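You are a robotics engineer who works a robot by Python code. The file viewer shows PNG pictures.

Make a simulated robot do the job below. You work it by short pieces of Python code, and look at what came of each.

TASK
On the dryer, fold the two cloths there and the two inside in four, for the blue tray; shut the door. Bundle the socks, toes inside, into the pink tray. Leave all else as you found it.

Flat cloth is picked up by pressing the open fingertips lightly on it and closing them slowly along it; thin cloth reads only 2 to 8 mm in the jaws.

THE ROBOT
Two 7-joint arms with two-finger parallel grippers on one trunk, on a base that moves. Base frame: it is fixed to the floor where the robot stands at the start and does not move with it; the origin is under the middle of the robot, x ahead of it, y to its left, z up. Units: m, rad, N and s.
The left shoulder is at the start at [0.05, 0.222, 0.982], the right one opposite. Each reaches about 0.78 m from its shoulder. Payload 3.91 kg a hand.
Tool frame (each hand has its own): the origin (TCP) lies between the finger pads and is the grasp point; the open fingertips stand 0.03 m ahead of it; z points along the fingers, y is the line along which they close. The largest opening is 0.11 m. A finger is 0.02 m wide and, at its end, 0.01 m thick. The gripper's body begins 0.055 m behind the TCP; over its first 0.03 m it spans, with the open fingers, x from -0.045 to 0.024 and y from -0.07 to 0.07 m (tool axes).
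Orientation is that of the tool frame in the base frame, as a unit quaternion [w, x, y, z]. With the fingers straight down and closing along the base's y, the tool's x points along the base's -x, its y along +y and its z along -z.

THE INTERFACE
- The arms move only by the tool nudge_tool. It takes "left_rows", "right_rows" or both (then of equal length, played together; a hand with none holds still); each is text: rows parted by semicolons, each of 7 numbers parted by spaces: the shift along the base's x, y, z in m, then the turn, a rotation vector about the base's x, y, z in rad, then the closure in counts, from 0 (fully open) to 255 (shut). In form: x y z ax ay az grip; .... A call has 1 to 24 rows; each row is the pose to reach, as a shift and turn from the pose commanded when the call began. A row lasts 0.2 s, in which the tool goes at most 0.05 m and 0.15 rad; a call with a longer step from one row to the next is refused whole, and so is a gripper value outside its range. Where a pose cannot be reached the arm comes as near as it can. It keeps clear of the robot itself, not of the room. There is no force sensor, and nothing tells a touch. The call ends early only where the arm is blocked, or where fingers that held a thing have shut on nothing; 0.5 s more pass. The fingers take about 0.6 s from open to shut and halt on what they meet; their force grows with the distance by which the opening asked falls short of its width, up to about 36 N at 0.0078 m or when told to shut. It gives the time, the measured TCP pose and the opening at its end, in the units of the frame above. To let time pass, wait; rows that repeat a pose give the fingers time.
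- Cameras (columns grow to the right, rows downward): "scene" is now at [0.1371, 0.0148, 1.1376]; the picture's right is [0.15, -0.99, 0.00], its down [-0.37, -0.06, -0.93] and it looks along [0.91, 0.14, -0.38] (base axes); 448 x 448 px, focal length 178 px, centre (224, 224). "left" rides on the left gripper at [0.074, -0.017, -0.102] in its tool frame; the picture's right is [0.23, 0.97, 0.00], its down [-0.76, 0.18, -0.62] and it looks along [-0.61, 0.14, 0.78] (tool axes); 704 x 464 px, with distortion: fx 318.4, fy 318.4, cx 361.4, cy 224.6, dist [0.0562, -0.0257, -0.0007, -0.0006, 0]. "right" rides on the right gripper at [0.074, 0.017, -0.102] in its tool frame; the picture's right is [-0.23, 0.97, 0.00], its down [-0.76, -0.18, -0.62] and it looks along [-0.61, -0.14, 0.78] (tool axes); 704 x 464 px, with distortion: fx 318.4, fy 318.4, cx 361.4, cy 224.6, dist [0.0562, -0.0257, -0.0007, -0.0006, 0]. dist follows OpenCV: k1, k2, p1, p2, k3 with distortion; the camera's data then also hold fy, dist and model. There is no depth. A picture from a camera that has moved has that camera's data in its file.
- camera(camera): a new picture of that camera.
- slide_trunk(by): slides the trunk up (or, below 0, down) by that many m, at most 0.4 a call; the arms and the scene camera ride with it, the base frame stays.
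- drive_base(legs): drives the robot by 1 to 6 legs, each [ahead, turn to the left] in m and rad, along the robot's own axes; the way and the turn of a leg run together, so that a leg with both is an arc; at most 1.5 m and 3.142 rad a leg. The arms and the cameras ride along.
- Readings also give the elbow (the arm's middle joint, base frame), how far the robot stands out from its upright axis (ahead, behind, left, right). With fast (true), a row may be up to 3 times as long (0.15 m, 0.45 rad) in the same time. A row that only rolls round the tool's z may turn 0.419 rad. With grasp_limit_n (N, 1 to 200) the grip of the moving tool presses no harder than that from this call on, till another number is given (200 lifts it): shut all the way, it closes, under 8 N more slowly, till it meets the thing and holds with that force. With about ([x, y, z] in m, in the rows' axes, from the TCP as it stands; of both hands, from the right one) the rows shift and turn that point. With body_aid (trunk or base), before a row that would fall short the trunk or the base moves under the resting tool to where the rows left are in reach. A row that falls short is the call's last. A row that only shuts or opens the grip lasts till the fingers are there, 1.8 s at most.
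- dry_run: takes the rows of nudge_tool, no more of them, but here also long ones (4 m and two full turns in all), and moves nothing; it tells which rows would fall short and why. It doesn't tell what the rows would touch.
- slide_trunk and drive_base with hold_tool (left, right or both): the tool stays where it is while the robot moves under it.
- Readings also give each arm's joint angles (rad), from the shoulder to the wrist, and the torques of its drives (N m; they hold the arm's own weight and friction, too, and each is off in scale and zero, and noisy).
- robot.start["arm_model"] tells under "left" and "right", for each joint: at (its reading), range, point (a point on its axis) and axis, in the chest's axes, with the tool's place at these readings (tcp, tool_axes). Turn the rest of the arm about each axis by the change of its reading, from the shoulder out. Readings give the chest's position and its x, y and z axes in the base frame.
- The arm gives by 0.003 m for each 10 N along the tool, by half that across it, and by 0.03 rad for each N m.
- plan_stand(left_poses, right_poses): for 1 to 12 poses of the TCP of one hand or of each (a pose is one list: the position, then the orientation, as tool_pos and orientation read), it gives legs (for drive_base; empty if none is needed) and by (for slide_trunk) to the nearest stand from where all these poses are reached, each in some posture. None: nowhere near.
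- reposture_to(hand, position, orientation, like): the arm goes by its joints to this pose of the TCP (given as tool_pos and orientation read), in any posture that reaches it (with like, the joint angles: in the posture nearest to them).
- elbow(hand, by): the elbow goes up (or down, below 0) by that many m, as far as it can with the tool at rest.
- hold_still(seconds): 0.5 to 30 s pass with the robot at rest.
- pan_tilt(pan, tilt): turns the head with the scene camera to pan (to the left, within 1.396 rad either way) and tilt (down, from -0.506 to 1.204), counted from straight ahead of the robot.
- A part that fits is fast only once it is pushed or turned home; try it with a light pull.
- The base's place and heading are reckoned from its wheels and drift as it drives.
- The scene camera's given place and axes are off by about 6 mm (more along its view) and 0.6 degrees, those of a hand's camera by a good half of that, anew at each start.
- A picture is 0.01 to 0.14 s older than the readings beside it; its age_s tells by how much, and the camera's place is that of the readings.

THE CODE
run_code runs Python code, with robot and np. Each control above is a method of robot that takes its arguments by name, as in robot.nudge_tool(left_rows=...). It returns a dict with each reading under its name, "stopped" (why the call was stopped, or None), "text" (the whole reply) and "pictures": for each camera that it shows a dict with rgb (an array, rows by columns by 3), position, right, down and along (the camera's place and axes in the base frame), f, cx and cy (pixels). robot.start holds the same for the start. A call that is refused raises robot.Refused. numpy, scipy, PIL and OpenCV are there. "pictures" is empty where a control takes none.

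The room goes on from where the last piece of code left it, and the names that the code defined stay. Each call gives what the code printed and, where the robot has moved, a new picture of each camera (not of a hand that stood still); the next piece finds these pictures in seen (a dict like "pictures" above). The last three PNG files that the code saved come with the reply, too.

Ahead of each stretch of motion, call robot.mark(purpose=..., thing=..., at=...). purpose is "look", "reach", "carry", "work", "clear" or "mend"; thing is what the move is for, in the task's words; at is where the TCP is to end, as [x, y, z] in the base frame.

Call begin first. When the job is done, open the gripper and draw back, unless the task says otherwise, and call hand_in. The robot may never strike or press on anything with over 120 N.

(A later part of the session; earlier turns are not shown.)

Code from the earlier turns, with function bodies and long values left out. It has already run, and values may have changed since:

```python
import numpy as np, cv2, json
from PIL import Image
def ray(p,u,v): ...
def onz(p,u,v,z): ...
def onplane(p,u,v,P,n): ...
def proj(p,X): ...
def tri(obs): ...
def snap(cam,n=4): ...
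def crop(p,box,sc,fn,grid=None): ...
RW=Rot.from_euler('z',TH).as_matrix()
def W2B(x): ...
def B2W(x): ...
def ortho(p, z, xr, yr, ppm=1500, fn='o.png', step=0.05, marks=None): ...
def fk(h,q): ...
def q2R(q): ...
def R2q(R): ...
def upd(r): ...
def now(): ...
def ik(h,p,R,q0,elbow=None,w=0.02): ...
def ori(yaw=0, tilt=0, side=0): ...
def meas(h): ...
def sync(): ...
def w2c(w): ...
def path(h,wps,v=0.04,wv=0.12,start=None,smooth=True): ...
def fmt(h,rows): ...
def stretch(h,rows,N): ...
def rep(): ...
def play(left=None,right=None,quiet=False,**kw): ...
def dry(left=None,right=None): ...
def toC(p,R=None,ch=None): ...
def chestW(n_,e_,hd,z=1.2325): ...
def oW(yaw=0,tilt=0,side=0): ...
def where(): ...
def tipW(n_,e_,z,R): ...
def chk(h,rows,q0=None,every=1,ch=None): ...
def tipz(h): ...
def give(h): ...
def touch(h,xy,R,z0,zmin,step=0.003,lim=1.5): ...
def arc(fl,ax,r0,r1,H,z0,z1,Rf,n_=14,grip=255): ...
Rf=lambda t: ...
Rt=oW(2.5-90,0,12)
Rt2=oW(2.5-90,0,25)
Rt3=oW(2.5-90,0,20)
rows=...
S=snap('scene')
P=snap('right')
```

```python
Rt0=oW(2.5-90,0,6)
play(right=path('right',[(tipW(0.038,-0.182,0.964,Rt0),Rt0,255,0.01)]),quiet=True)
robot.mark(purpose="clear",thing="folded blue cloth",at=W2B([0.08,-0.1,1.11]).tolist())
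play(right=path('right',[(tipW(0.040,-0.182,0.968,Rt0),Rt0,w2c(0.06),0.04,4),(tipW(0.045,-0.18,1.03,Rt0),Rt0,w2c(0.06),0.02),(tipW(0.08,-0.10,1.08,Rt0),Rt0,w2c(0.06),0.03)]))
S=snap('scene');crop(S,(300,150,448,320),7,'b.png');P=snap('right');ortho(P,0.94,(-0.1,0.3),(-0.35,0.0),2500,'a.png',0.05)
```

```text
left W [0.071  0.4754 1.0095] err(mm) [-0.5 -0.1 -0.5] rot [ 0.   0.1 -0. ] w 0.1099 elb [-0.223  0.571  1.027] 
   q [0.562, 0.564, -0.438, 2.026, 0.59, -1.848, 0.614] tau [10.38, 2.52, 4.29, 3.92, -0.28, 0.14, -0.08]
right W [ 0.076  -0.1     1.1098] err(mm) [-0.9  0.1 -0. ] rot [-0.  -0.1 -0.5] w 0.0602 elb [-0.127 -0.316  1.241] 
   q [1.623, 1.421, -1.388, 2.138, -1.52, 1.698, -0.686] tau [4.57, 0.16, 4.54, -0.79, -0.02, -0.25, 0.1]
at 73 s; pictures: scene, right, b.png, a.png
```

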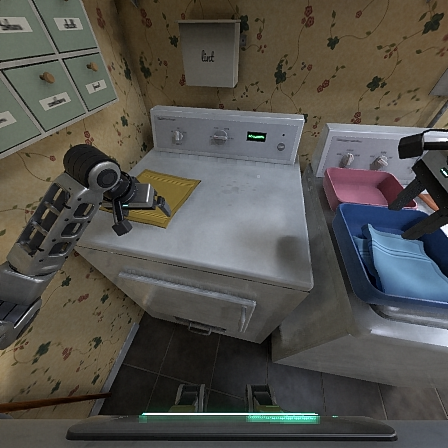

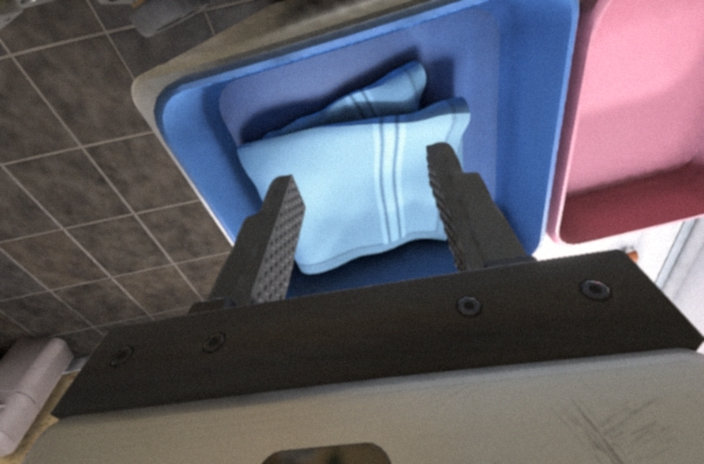

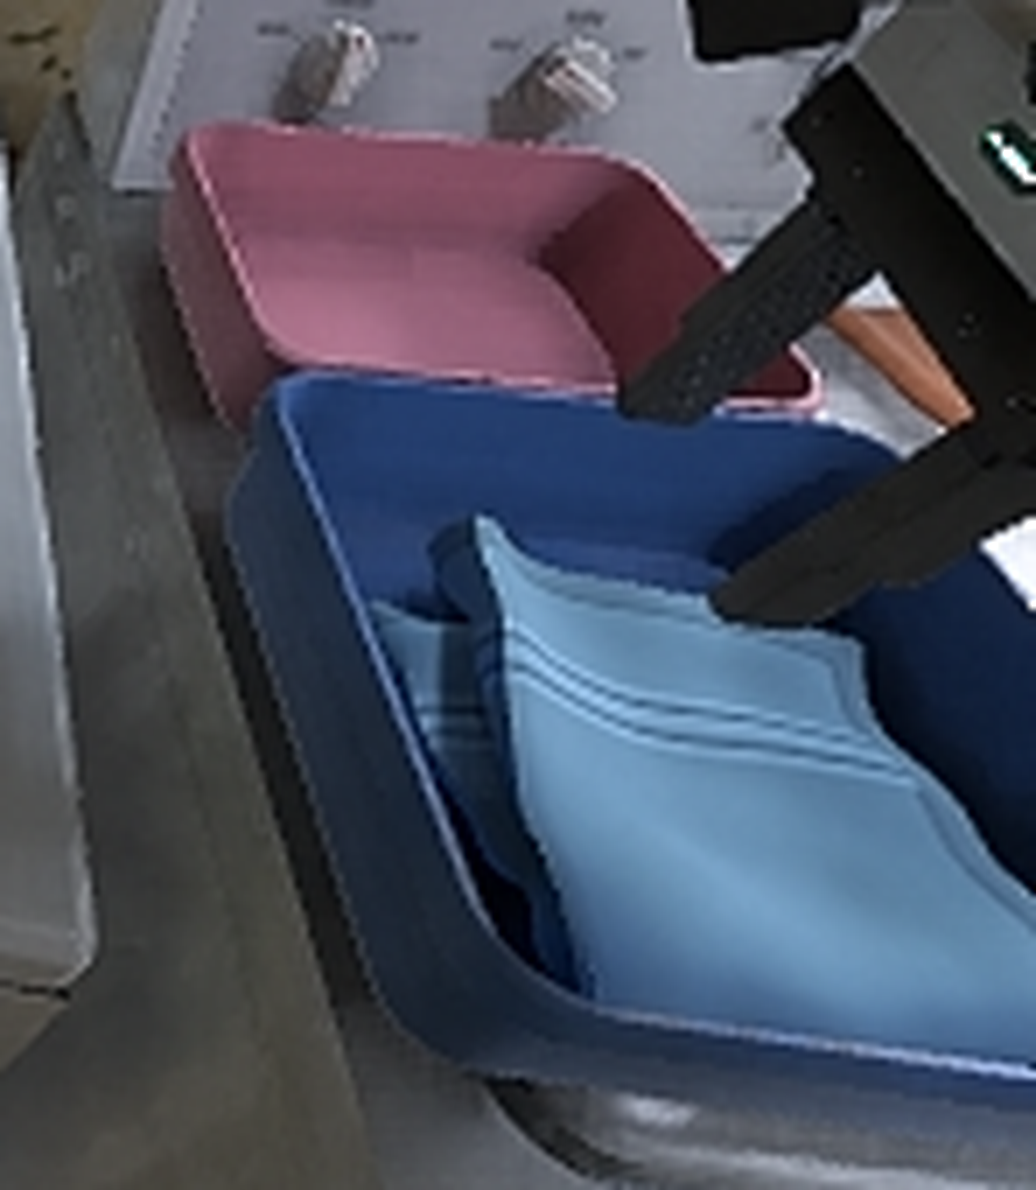

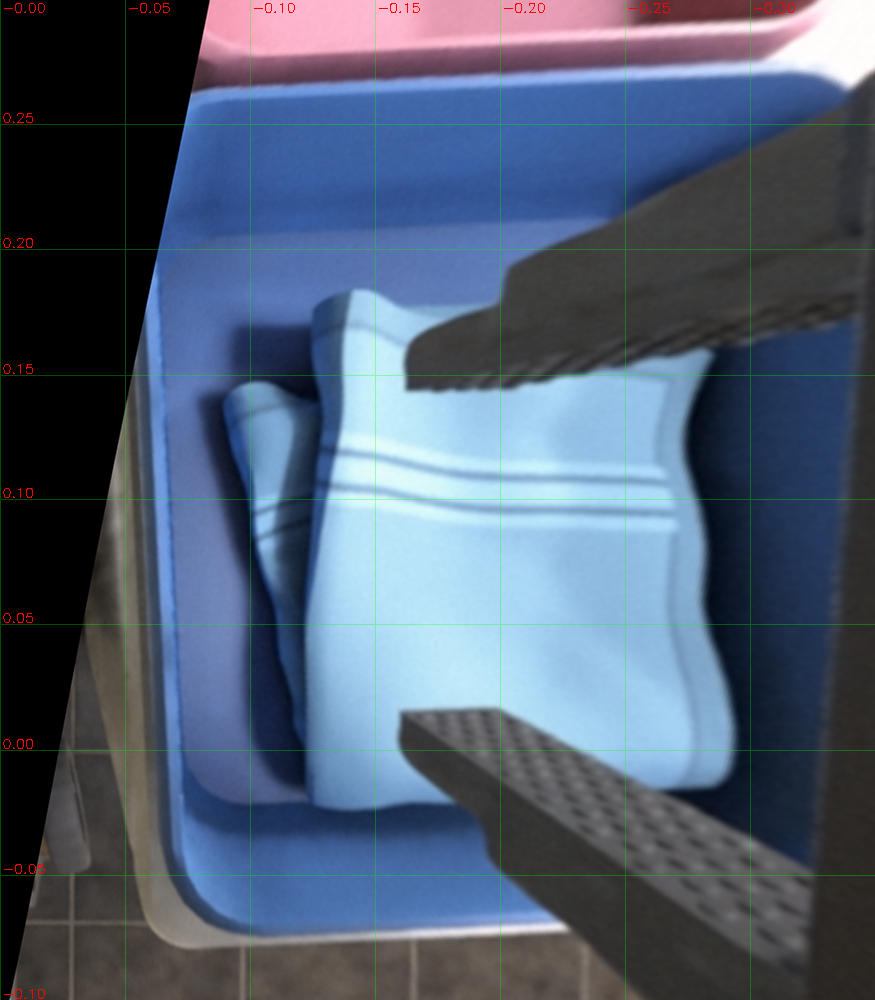

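```python
Rv=oW(2.5-90,0,0)
robot.mark(purpose="mend",thing="blue cloth, square its lower corner",at=tipW(0.168,-0.115,0.93,Rv).tolist())
play(right=path('right',[(tipW(0.122,-0.103,1.0,Rv),Rv,255,0.025),(tipW(0.125,-0.104,0.945,Rv),Rv,255,0.02)]),quiet=True)
zc=touch('right',(0.125,-0.104),Rv,0.934,0.922,step=0.003,lim=1.0)
S=snap('scene');crop(S,(300,150,448,320),7,'b.png')
```

```text
cmd 0.9340 tip 0.9394 give 5.4 [3.56, 0.67, 2.87, 0.93, -0.03, -0.45, 0.16] [-0.1 -0.3 -0. ]
at 76 s; pictures: scene, right, b.png
```

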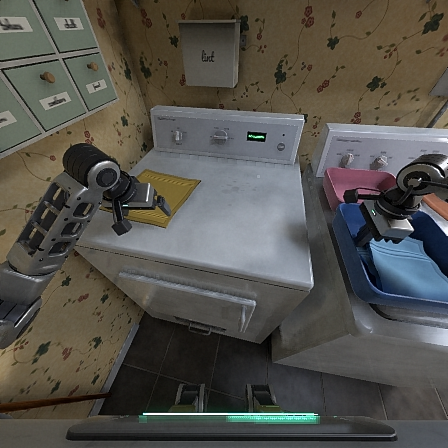

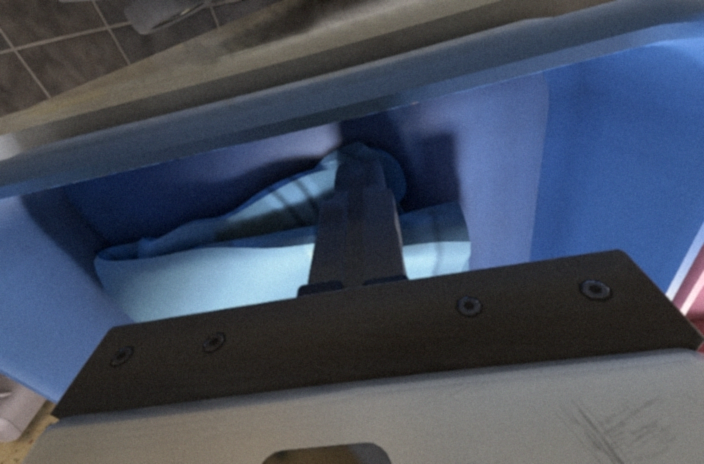

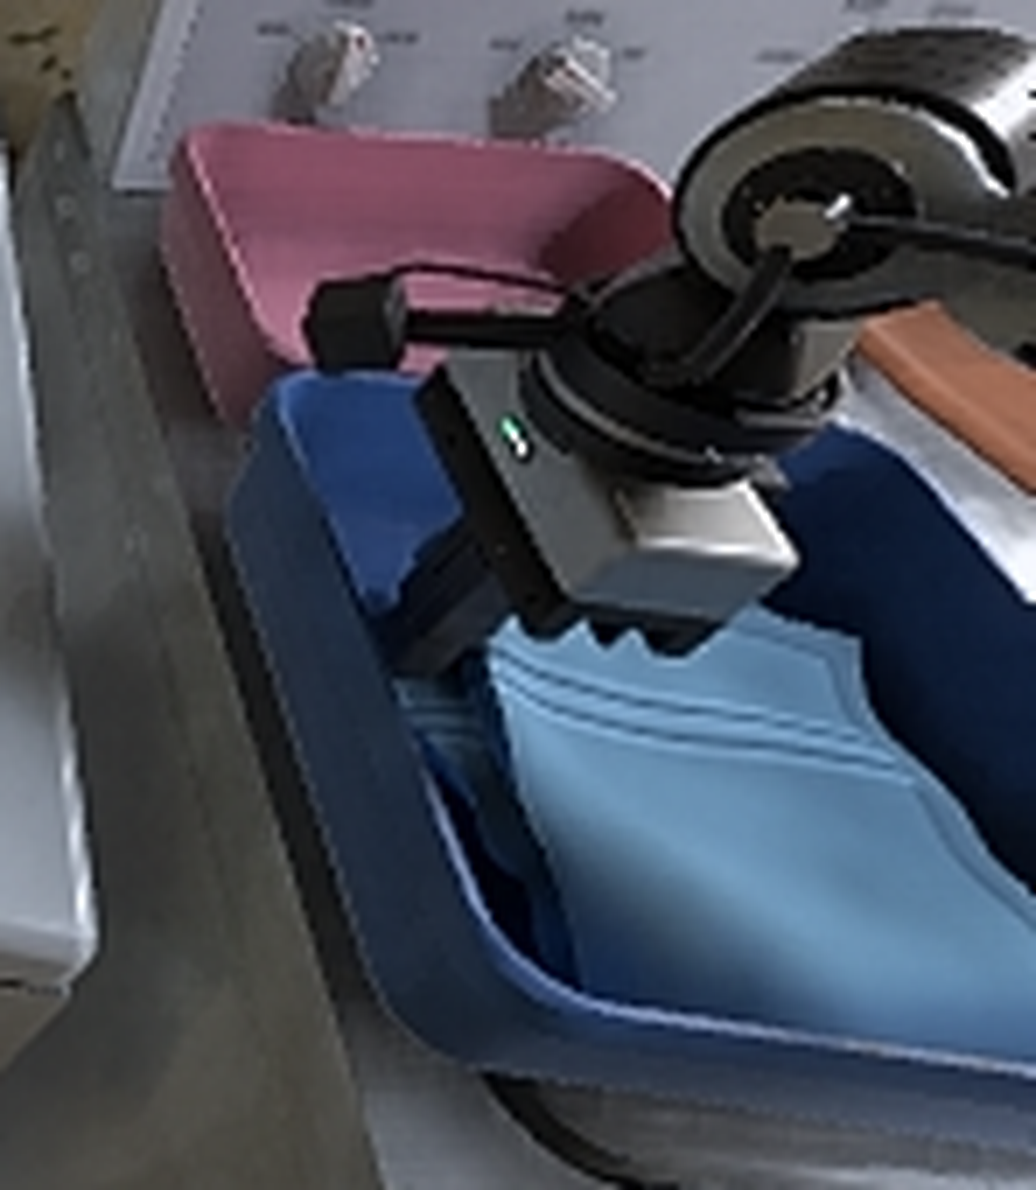

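```python
play(right=path('right',[(tipW(0.126,-0.104,0.938,Rv),Rv,255),(tipW(0.168,-0.118,0.938,Rv),Rv,255,0.008)]))
P=snap('right',2);Image.fromarray(P['rgb']).save('c.png')
robot.mark(purpose="clear",thing="folded blue cloth",at=W2B([0.13,-0.07,1.08]).tolist())
play(right=path('right',[(tipW(0.168,-0.105,0.955,Rv),Rv,255,0.012),(tipW(0.16,-0.10,1.02,Rv),Rv,200,0.025),(tipW(0.12,-0.06,1.06,Rv),Rv,w2c(0.09),0.025)]))
S=snap('scene');crop(S,(300,150,448,320),7,'b.png');P=snap('right');ortho(P,0.95,(-0.1,0.3),(-0.35,0.0),2500,'a.png',0.05)
```

```text
left W [0.0708 0.4756 1.0102] err(mm) [-0.7  0.1  0.2] rot [0. 0. 0.] w 0.1099 elb [-0.221  0.571  1.026] 
   q [0.565, 0.564, -0.436, 2.026, 0.592, -1.852, 0.614] tau [9.99, 2.06, 3.72, 3.18, -0.32, 0.25, -0.12]
right W [ 0.1669 -0.1176  0.9705] err(mm) [-1.1  0.4  2.5] rot [ 0.3  0.  -0. ] w 0.0 elb [-0.067 -0.279  1.209] 
   q [1.395, 1.18, -1.58, 1.637, -1.646, 1.403, -0.946] tau [5.89, 1.44, 4.28, 0.26, -0.24, -0.31, 0.08]
left W [0.0712 0.4754 1.01  ] err(mm) [-0.3 -0.1  0. ] rot [ 0.   0.1 -0. ] w 0.1099 elb [-0.223  0.571  1.027] 
   q [0.562, 0.565, -0.438, 2.026, 0.59, -1.847, 0.614] tau [10.28, 2.32, 3.94, 3.57, -0.35, 0.22, -0.13]
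right W [ 0.1199 -0.0598  1.0904] err(mm) [-0.1  0.2  0.4] rot [-0.2 -0.1 -0. ] w 0.0905 elb [-0.065 -0.279  1.242] 
   q [1.614, 1.178, -1.468, 1.908, -1.51, 1.7, -0.675] tau [6.23, -0.36, 4.94, -0.31, 0.06, -0.05, 0.1]
at 80 s; pictures: scene, right, c.png, b.png, a.png
```

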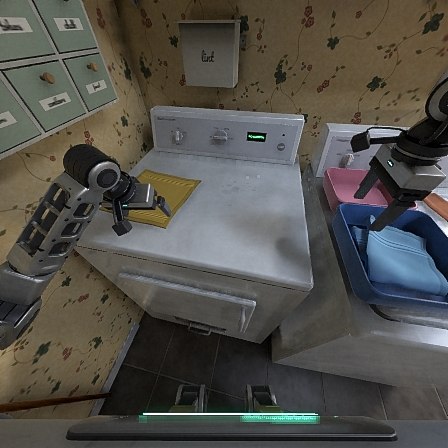

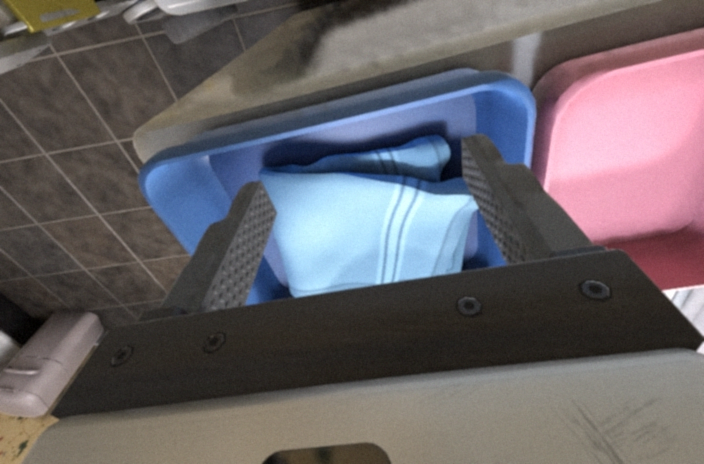

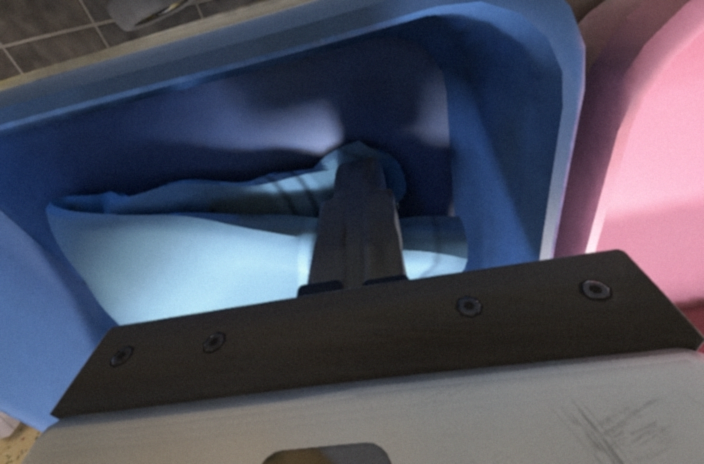

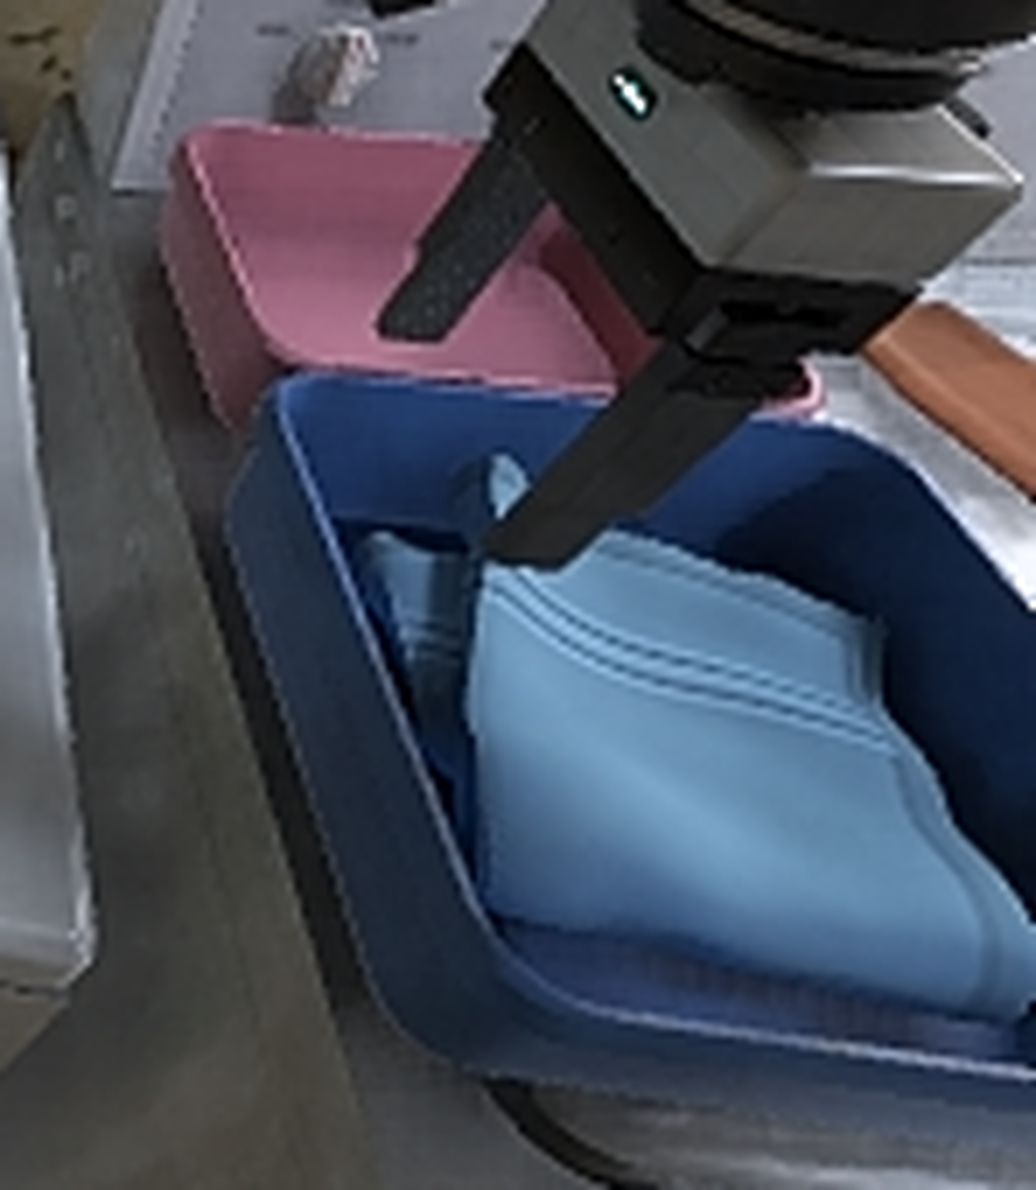

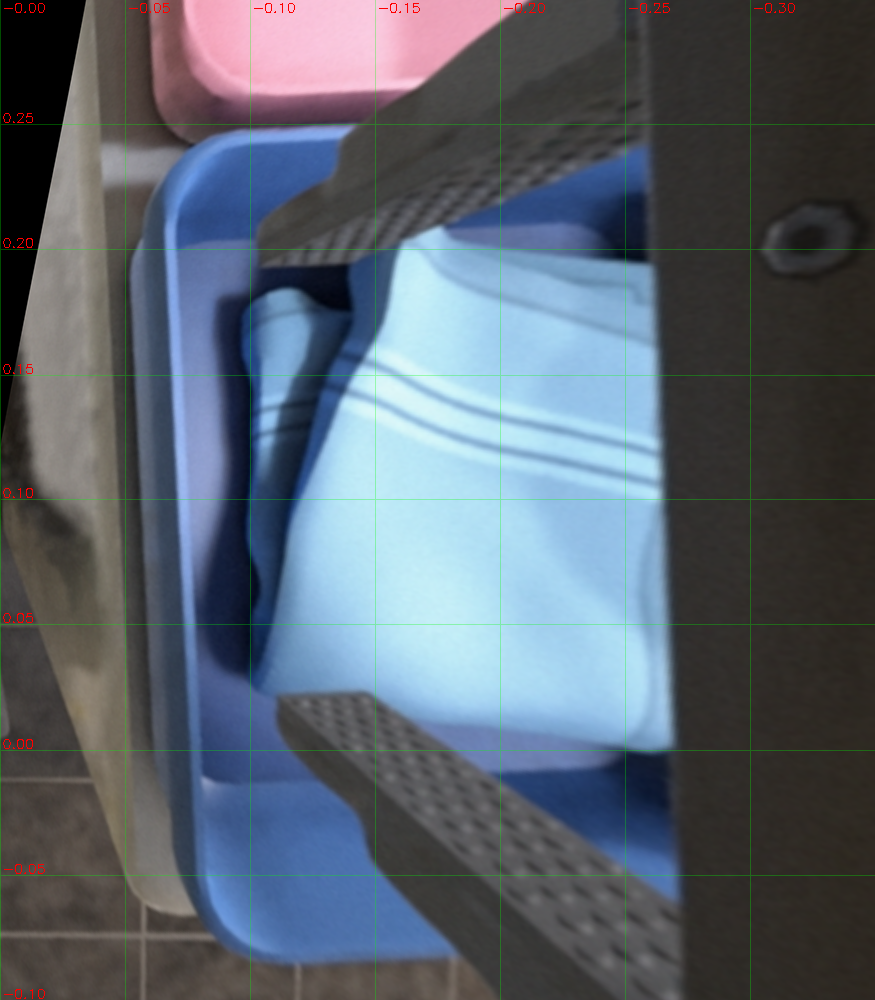

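```python
crop(P,(240,110,520,310),4.5,'a.png');crop(S,(345,205,400,260),16,'b.png')
print(B2W(P['position']))
for nm,o in dict(top=[(S,371.9,215),(P,478,202)],lowc=[(S,354.5,226.5),(P,447,143)],stripe=[(S,369,233),(P,419,191)],nearL=[(S,370,281),(P,259,172)]).items():
    X,er=tri(o);print(nm,B2W(X),np.round(er,4))
```

```text
[0.1336 0.0147 1.1924]
top [ 0.1963 -0.1404  0.9916] [0.0019 0.0019]
lowc [ 0.1807 -0.1086  0.9538] [0.0042 0.0042]
stripe [ 0.1559 -0.1401  0.9615] [0.0003 0.0003]
nearL [ 0.0187 -0.1102  0.9413] [0.0028 0.0028]
at 80 s; pictures: a.png, b.png
```

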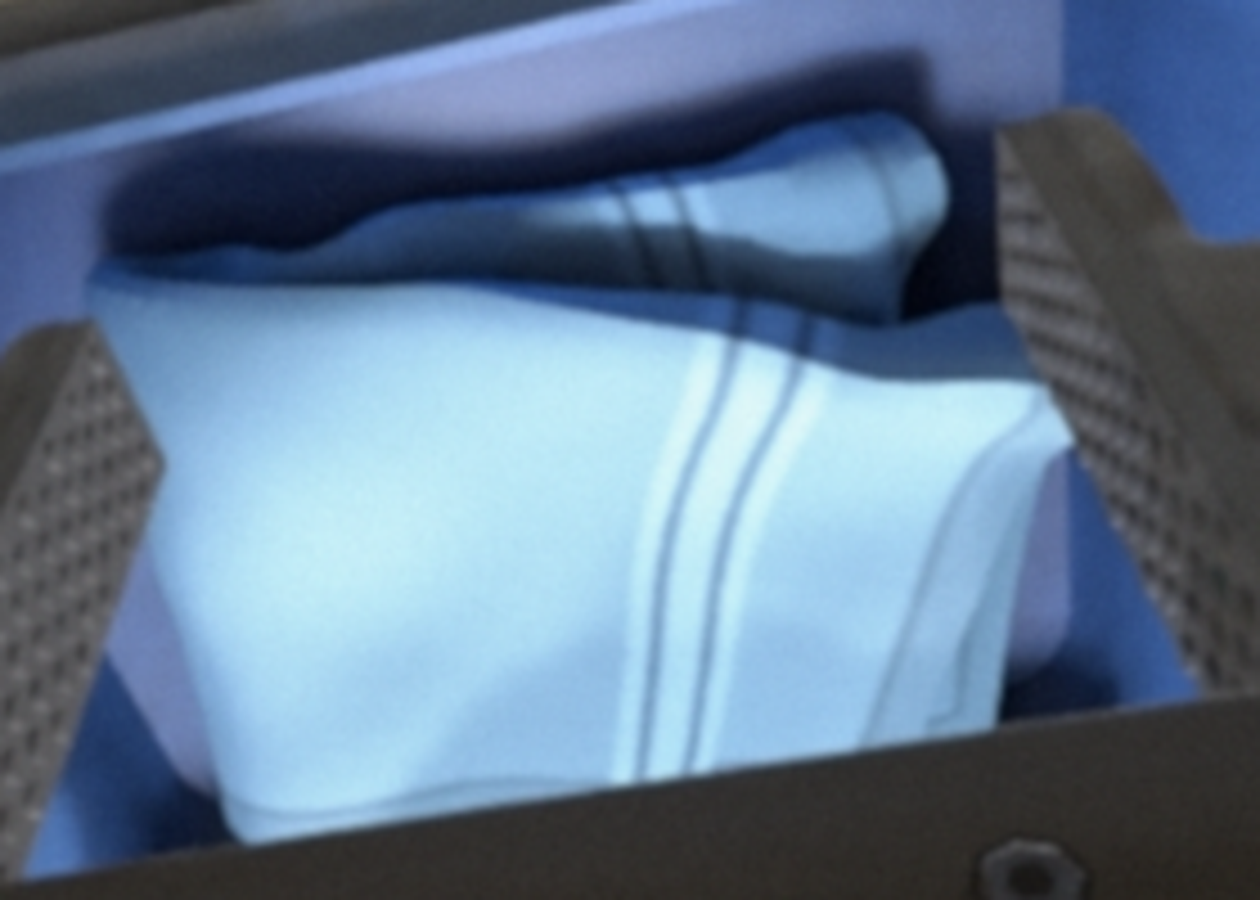

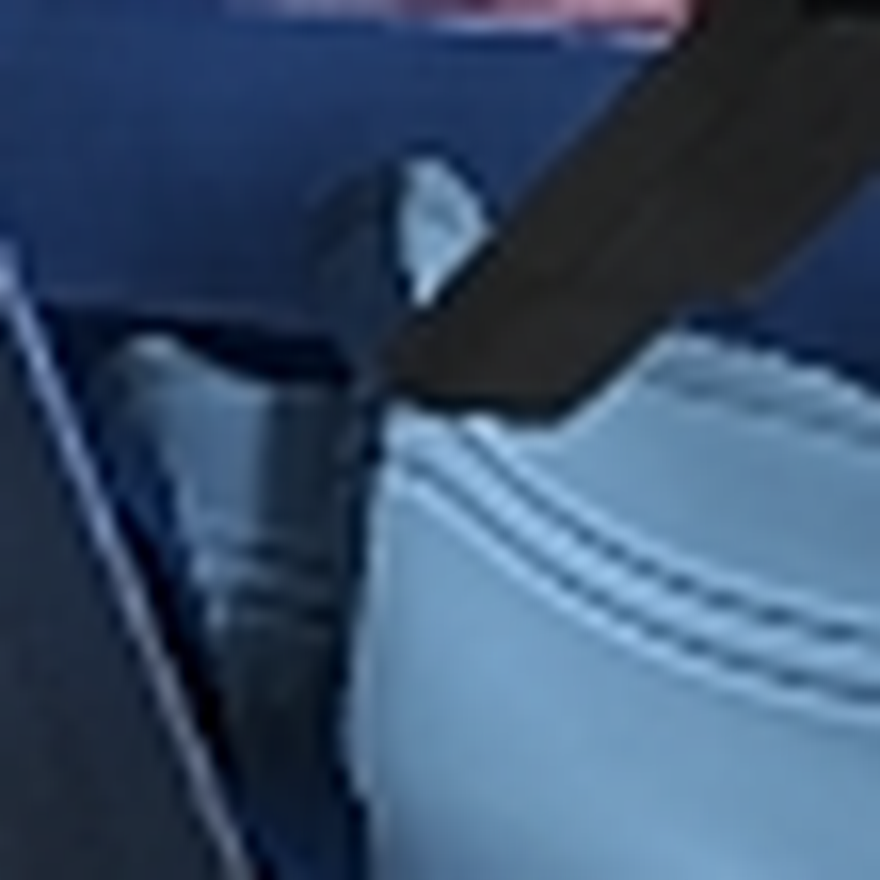

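```python
Rp=oW(-10,0,0)
robot.mark(purpose="mend",thing="blue cloth, square its upper half",at=tipW(0.166,-0.102,0.965,Rp).tolist())
rows=path('right',[(tipW(0.178,-0.143,1.02,Rp),Rp,w2c(0.052),0.03),(tipW(0.178,-0.143,0.959,Rp),Rp,w2c(0.052),0.018)],wv=0.14)
r=dry(right=rows)
if 'every row' in r['text']:
    play(right=rows)
    P=snap('right',2);Image.fromarray(P['rgb']).save('c.png')
    play(right=path('right',[(None,None,255,0.04,6),(None,None,255)]))
    S=snap('scene');crop(S,(300,150,448,320),7,'b.png')
```

```text
every row is in reach
left W [0.0712 0.4753 1.0101] err(mm) [-0.3 -0.2  0.1] rot [ 0.   0.1 -0. ] w 0.1099 elb [-0.222  0.571  1.026] 
   q [0.564, 0.564, -0.436, 2.026, 0.592, -1.85, 0.614] tau [10.04, 2.14, 3.83, 3.45, -0.33, 0.23, -0.1]
right W [ 0.1774 -0.1428  0.989 ] err(mm) [-0.6  0.2  0. ] rot [ 0.1 -0.2 -0.1] w 0.0524 elb [-0.072 -0.284  1.216] 
   q [1.433, 1.206, -1.567, 1.58, -1.621, 1.443, -2.382] tau [6.33, 1.73, 4.92, 0.91, -0.09, -0.13, 0.14]
left W [0.0711 0.4753 1.0101] err(mm) [-0.4 -0.2  0.1] rot [ 0.   0.1 -0. ] w 0.1099 elb [-0.222  0.571  1.027] 
   q [0.564, 0.564, -0.436, 2.026, 0.592, -1.85, 0.614] tau [10.14, 1.84, 3.88, 3.81, -0.39, 0.18, -0.17]
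right W [ 0.1773 -0.143   0.9892] err(mm) [-0.7  0.   0.2] rot [-0.2 -0.2 -0.1] w 0.007 elb [-0.072 -0.284  1.216] 
   q [1.433, 1.206, -1.567, 1.58, -1.623, 1.443, -2.382] tau [6.53, 1.54, 4.9, 0.73, 0.01, -0.07, 0.13]
at 90 s; pictures: scene, right, c.png, b.png
```

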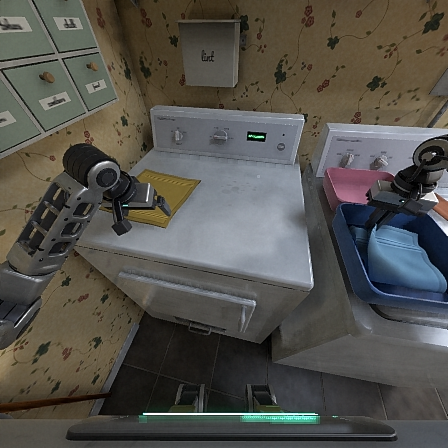

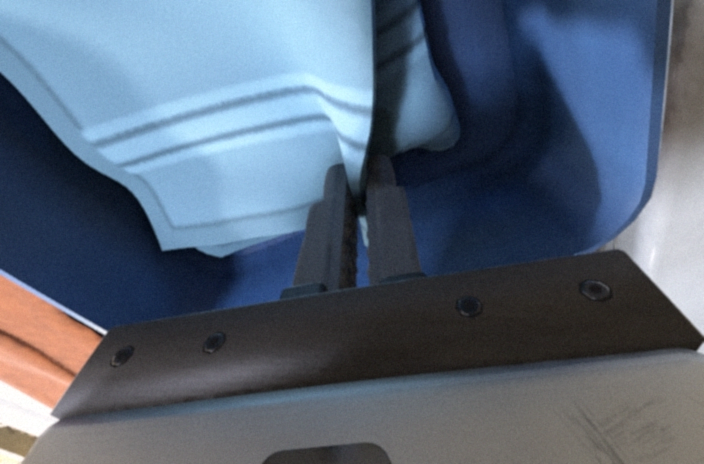

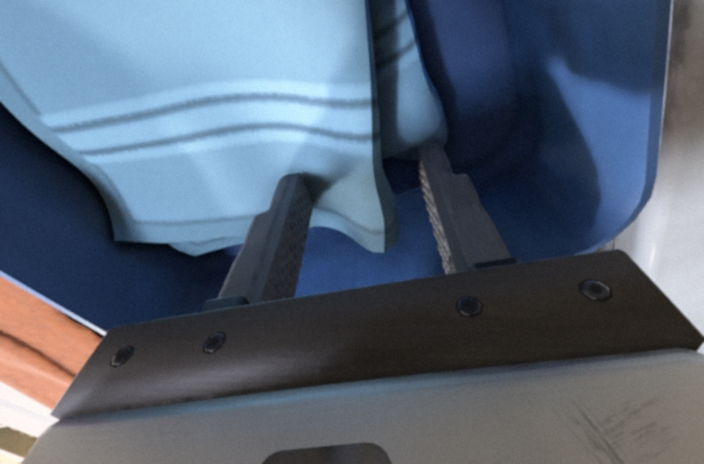

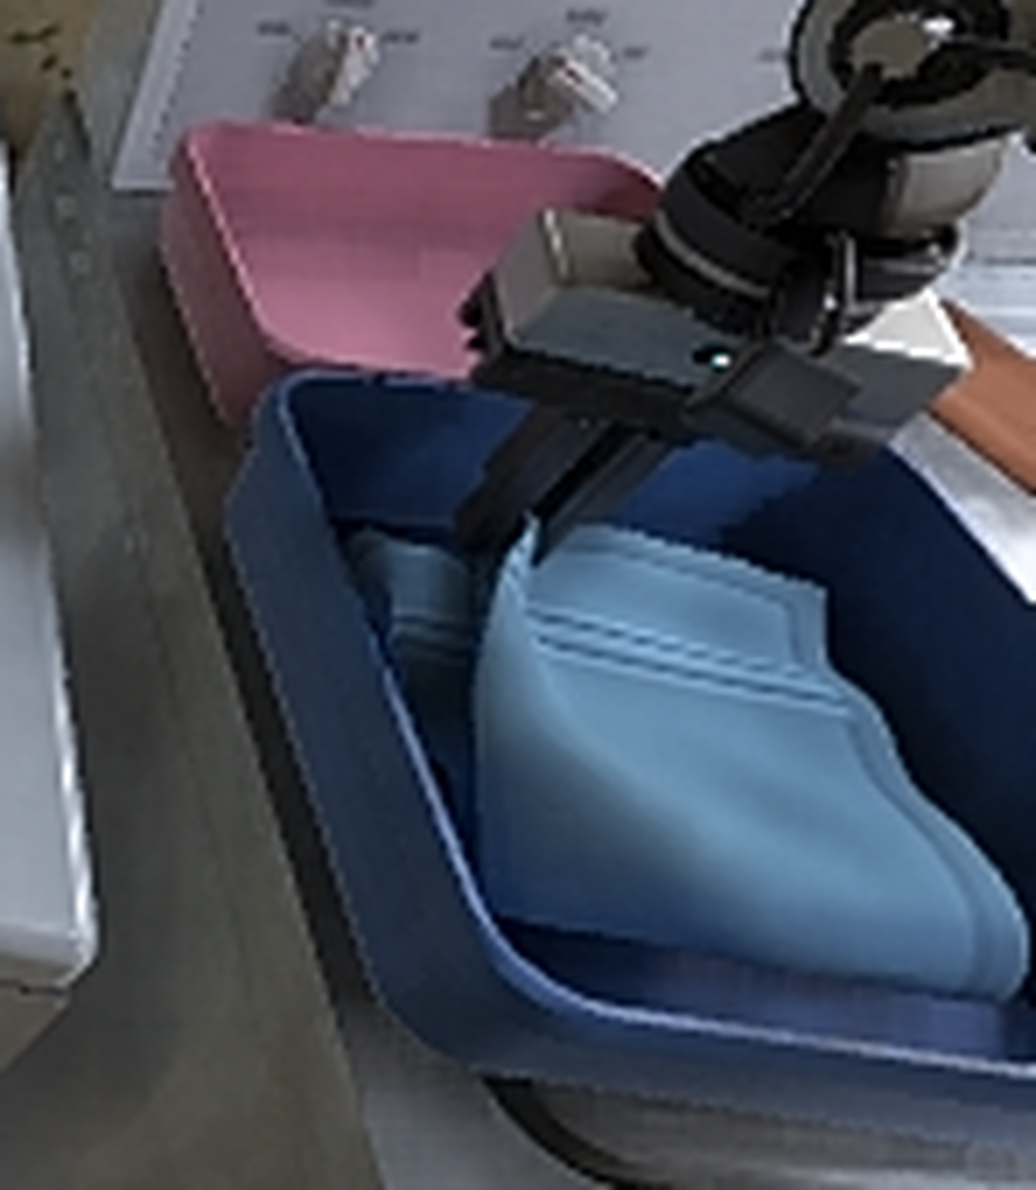

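```python
Rp2=oW(2,0,0)
play(right=path('right',[(tipW(0.172,-0.138,0.99,Rp),Rp,255,0.012),(tipW(0.165,-0.108,0.985,Rp2),Rp2,255,0.01),(tipW(0.168,-0.108,0.966,Rp2),Rp2,255,0.01)]),quiet=True)
S=snap('scene');crop(S,(300,150,448,320),7,'b.png');P=snap('right',2);ortho(P,0.95,(0.0,0.25),(-0.33,-0.03),3000,'a.png',0.05)
```

```text
at 92 s; pictures: scene, right, b.png, a.png
```

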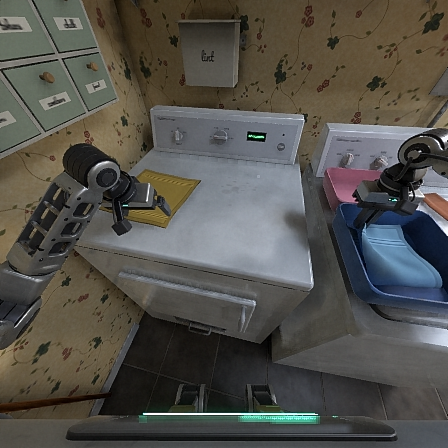

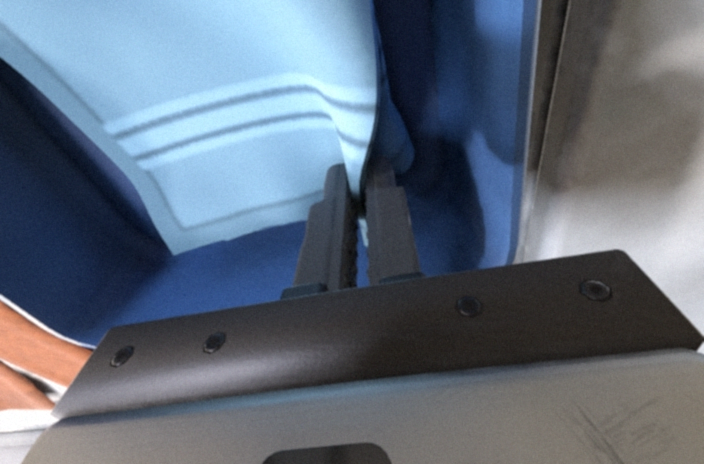

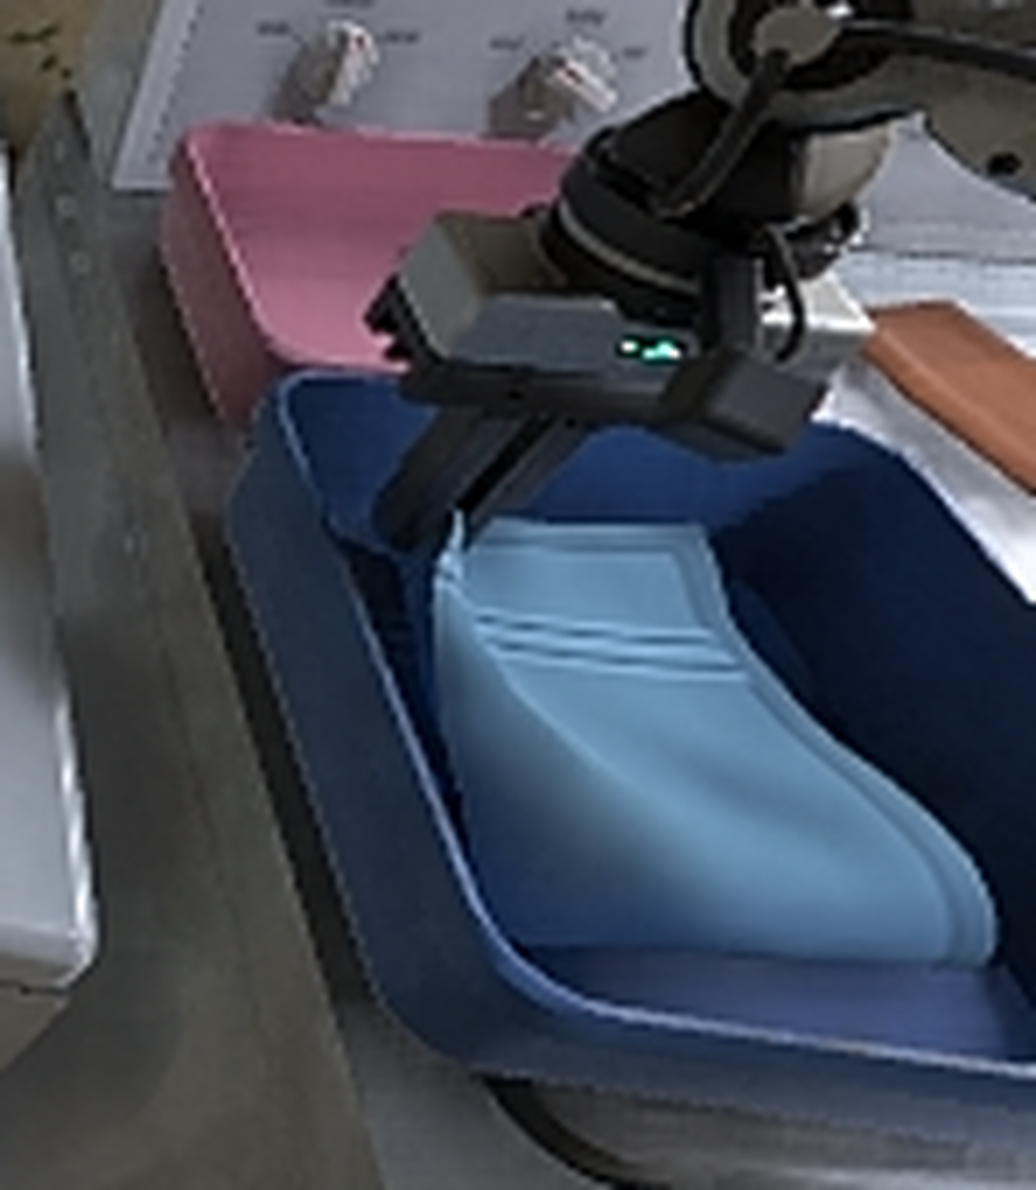

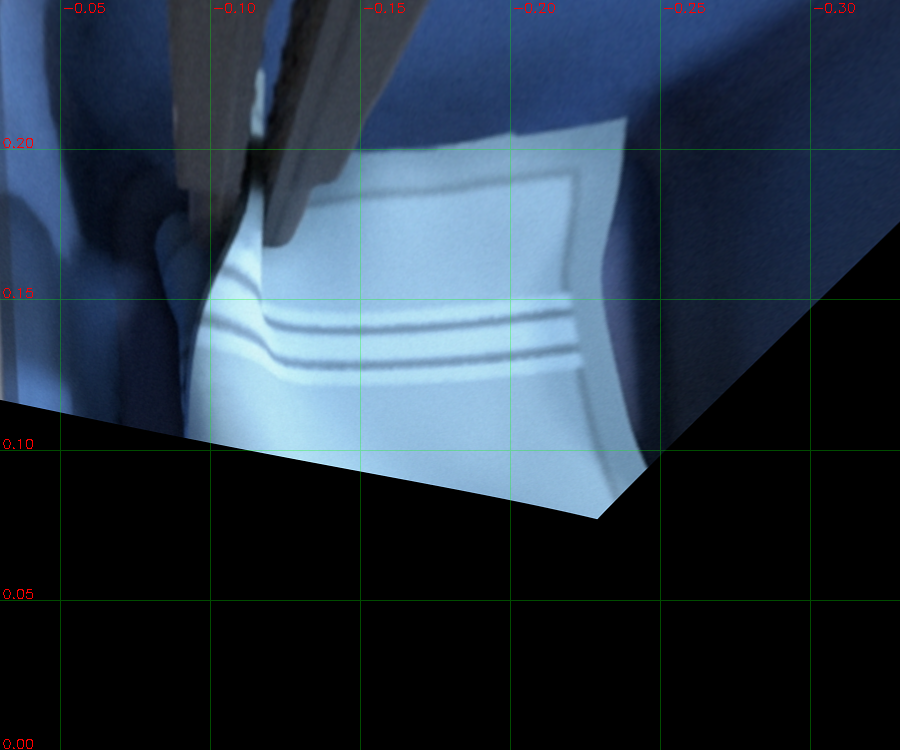

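```python
robot.mark(purpose="clear",thing="folded blue cloth",at=W2B([0.10,-0.06,1.09]).tolist())
Rq=oW(-50,0,0)
play(right=path('right',[(tipW(0.168,-0.114,0.968,Rp2),Rp2,w2c(0.04),0.04,3),(tipW(0.165,-0.114,1.03,Rp2),Rp2,w2c(0.045),0.025)]),quiet=True)
RL=oW(-7,0,0);P0=(0.200,0.505)
robot.mark(purpose="reach",thing="yellow cloth",at=tipW(*P0,0.922,RL).tolist())
Lr=path('left',[(tipW(*P0,0.96,RL),RL,0,0.025),(tipW(*P0,0.935,RL),RL,0,0.015)],wv=0.08)
Rr=path('right',[(tipW(0.09,-0.04,1.07,Rv),Rv,w2c(0.05),0.03)],wv=0.14)
chk('left',Lr,every=3);r=dry(Lr,Rr)
if 'every row' in r['text']:
    play(Lr,Rr)
    S=snap('scene');P=snap('right');ortho(P,0.95,(-0.1,0.3),(-0.35,0.0),2500,'a.png',0.05);crop(S,(300,150,448,320),7,'b.png')
```

```text
0 [0.09  0.48  1.007] [ 0.64  0.54 -0.46  1.9   0.63 -1.86  0.53] err 0.0000 0.000 elb [-0.2   0.57  1.03]
3 [0.145 0.492 0.999] [ 0.87  0.43 -0.54  1.46  0.7  -1.86  0.27] err 0.0000 0.000 elb [-0.15  0.55  1.07]
6 [0.2   0.505 0.99 ] [ 1.16  0.25 -0.65  0.81  0.7  -1.79 -0.07] err 0.0000 0.000 elb [-0.08  0.51  1.13]
8 [0.2   0.505 0.965] [ 1.13  0.24 -0.65  0.78  0.69 -1.74 -0.08] err 0.0000 0.000 elb [-0.09  0.5   1.12]
every row is in reach
left W [0.1997 0.5046 0.9649] err(mm) [-0.3 -0.4 -0.1] rot [0.  0.1 0. ] w 0.1099 elb [-0.087  0.505  1.123] 
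   q [1.133, 0.243, -0.661, 0.773, 0.702, -1.735, -0.077] tau [17.08, -0.38, 2.57, 3.97, -0.13, -0.04, -0.12]
right W [ 0.0891 -0.0403  1.1   ] err(mm) [-0.9 -0.3  0. ] rot [-0.1  0.1 -0.2] w 0.0486 elb [-0.066 -0.279  1.246] 
   q [1.655, 1.18, -1.47, 2.03, -1.463, 1.719, -0.546] tau [5.88, -0.52, 4.83, -0.72, 0.04, -0.07, 0.12]
at 97 s; pictures: scene, right, left, a.png, b.png
```

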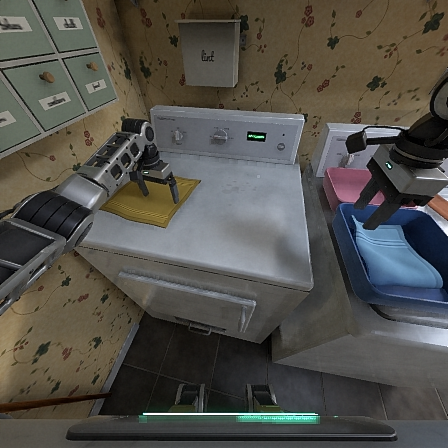

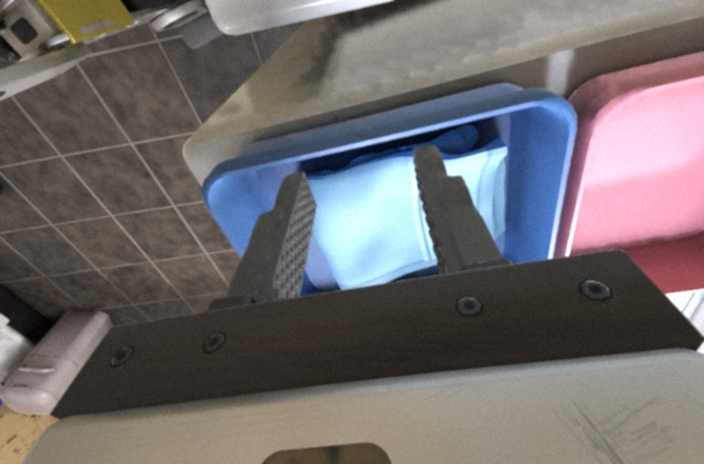

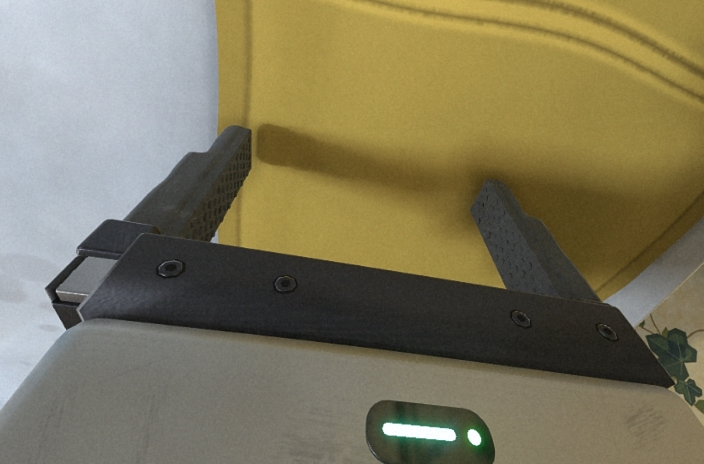

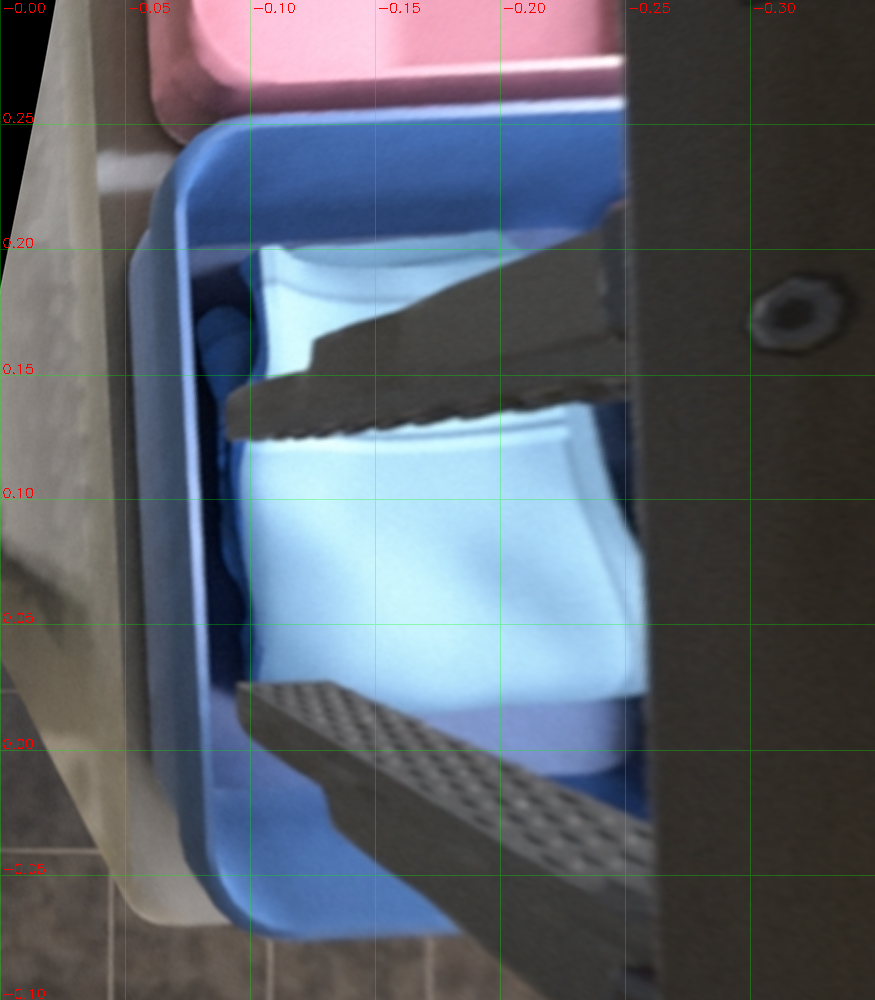

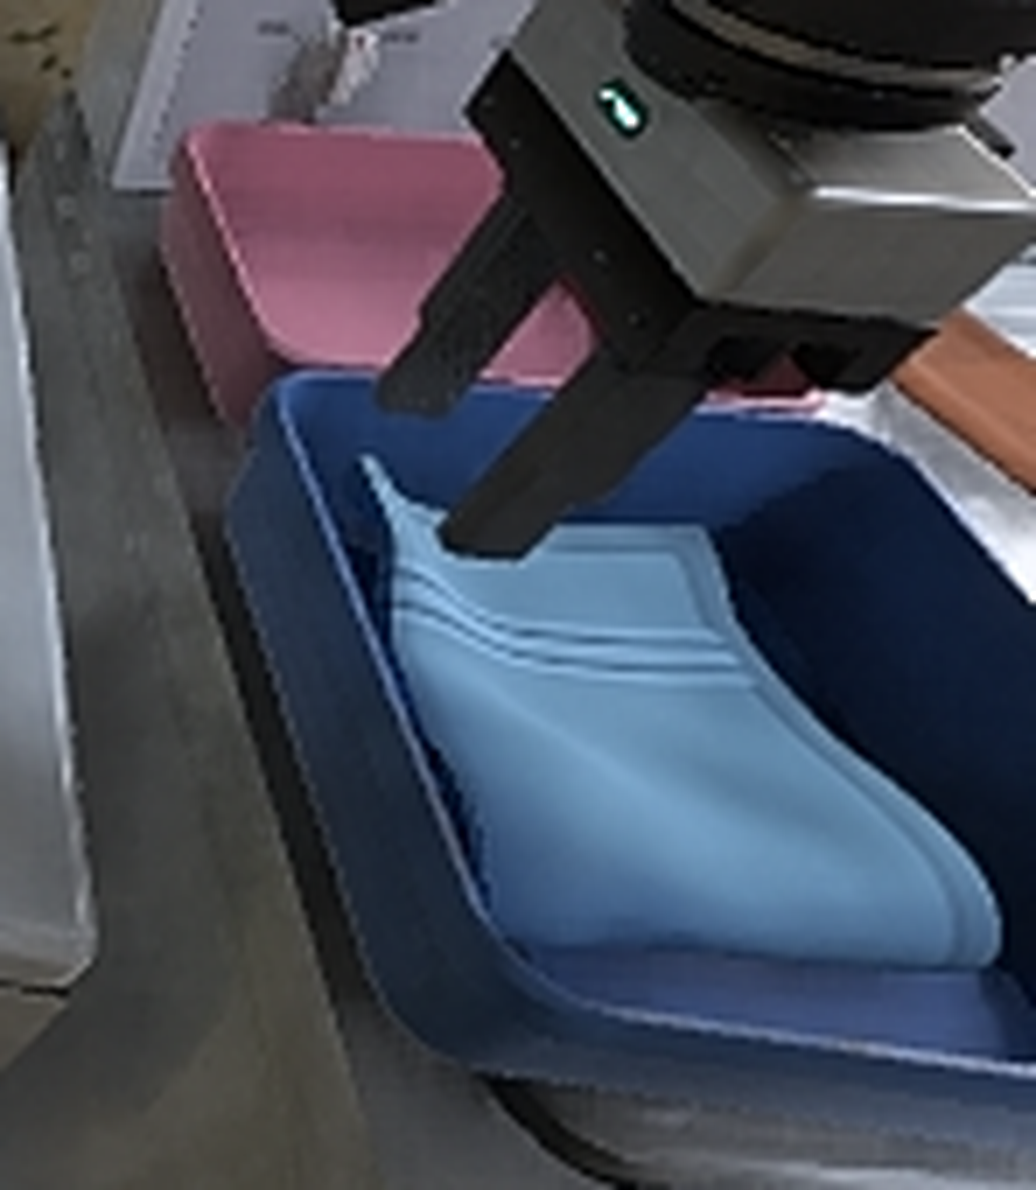

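```python
zc=touch('left',(0.200,0.508),RL,0.922,0.914,step=0.002,lim=1.5)
robot.mark(purpose="work",thing="yellow cloth, slide to the middle",at=tipW(0.148,0.216,zc,oW(0)).tolist())
RL0=oW(0,0,0)
play(left=path('left',[(tipW(0.148,0.216,zc,RL0),RL0,0,0.022)]))
S=snap('scene');ortho(S,0.922,(-0.05,0.45),(0.0,0.6),2000,'a.png',0.05)
```

```text
cmd 0.9220 tip 0.9243 give 2.3 [13.31, 0.8, 1.92, 2.9, -0.19, -0.06, -0.18] [0. 0. 0.]
left W [0.1481 0.2161 0.9541] err(mm) [0.1 0.1 2.1] rot [0.1 0.1 0.1] w 0.1099 elb [-0.084  0.374  1.08 ] 
   q [0.972, -0.185, -0.824, 1.049, 0.592, -1.854, 0.637] tau [11.58, -4.58, 2.12, 3.63, 0.01, -0.06, -0.02]
right W [ 0.0891 -0.0398  1.1001] err(mm) [-0.9  0.2  0.1] rot [-0.1  0.1 -0.2] w 0.0486 elb [-0.066 -0.279  1.246] 
   q [1.655, 1.178, -1.468, 2.028, -1.463, 1.721, -0.548] tau [6.31, -0.15, 4.8, -0.39, -0.01, -0.07, 0.14]
at 101 s; pictures: scene, left, a.png
```

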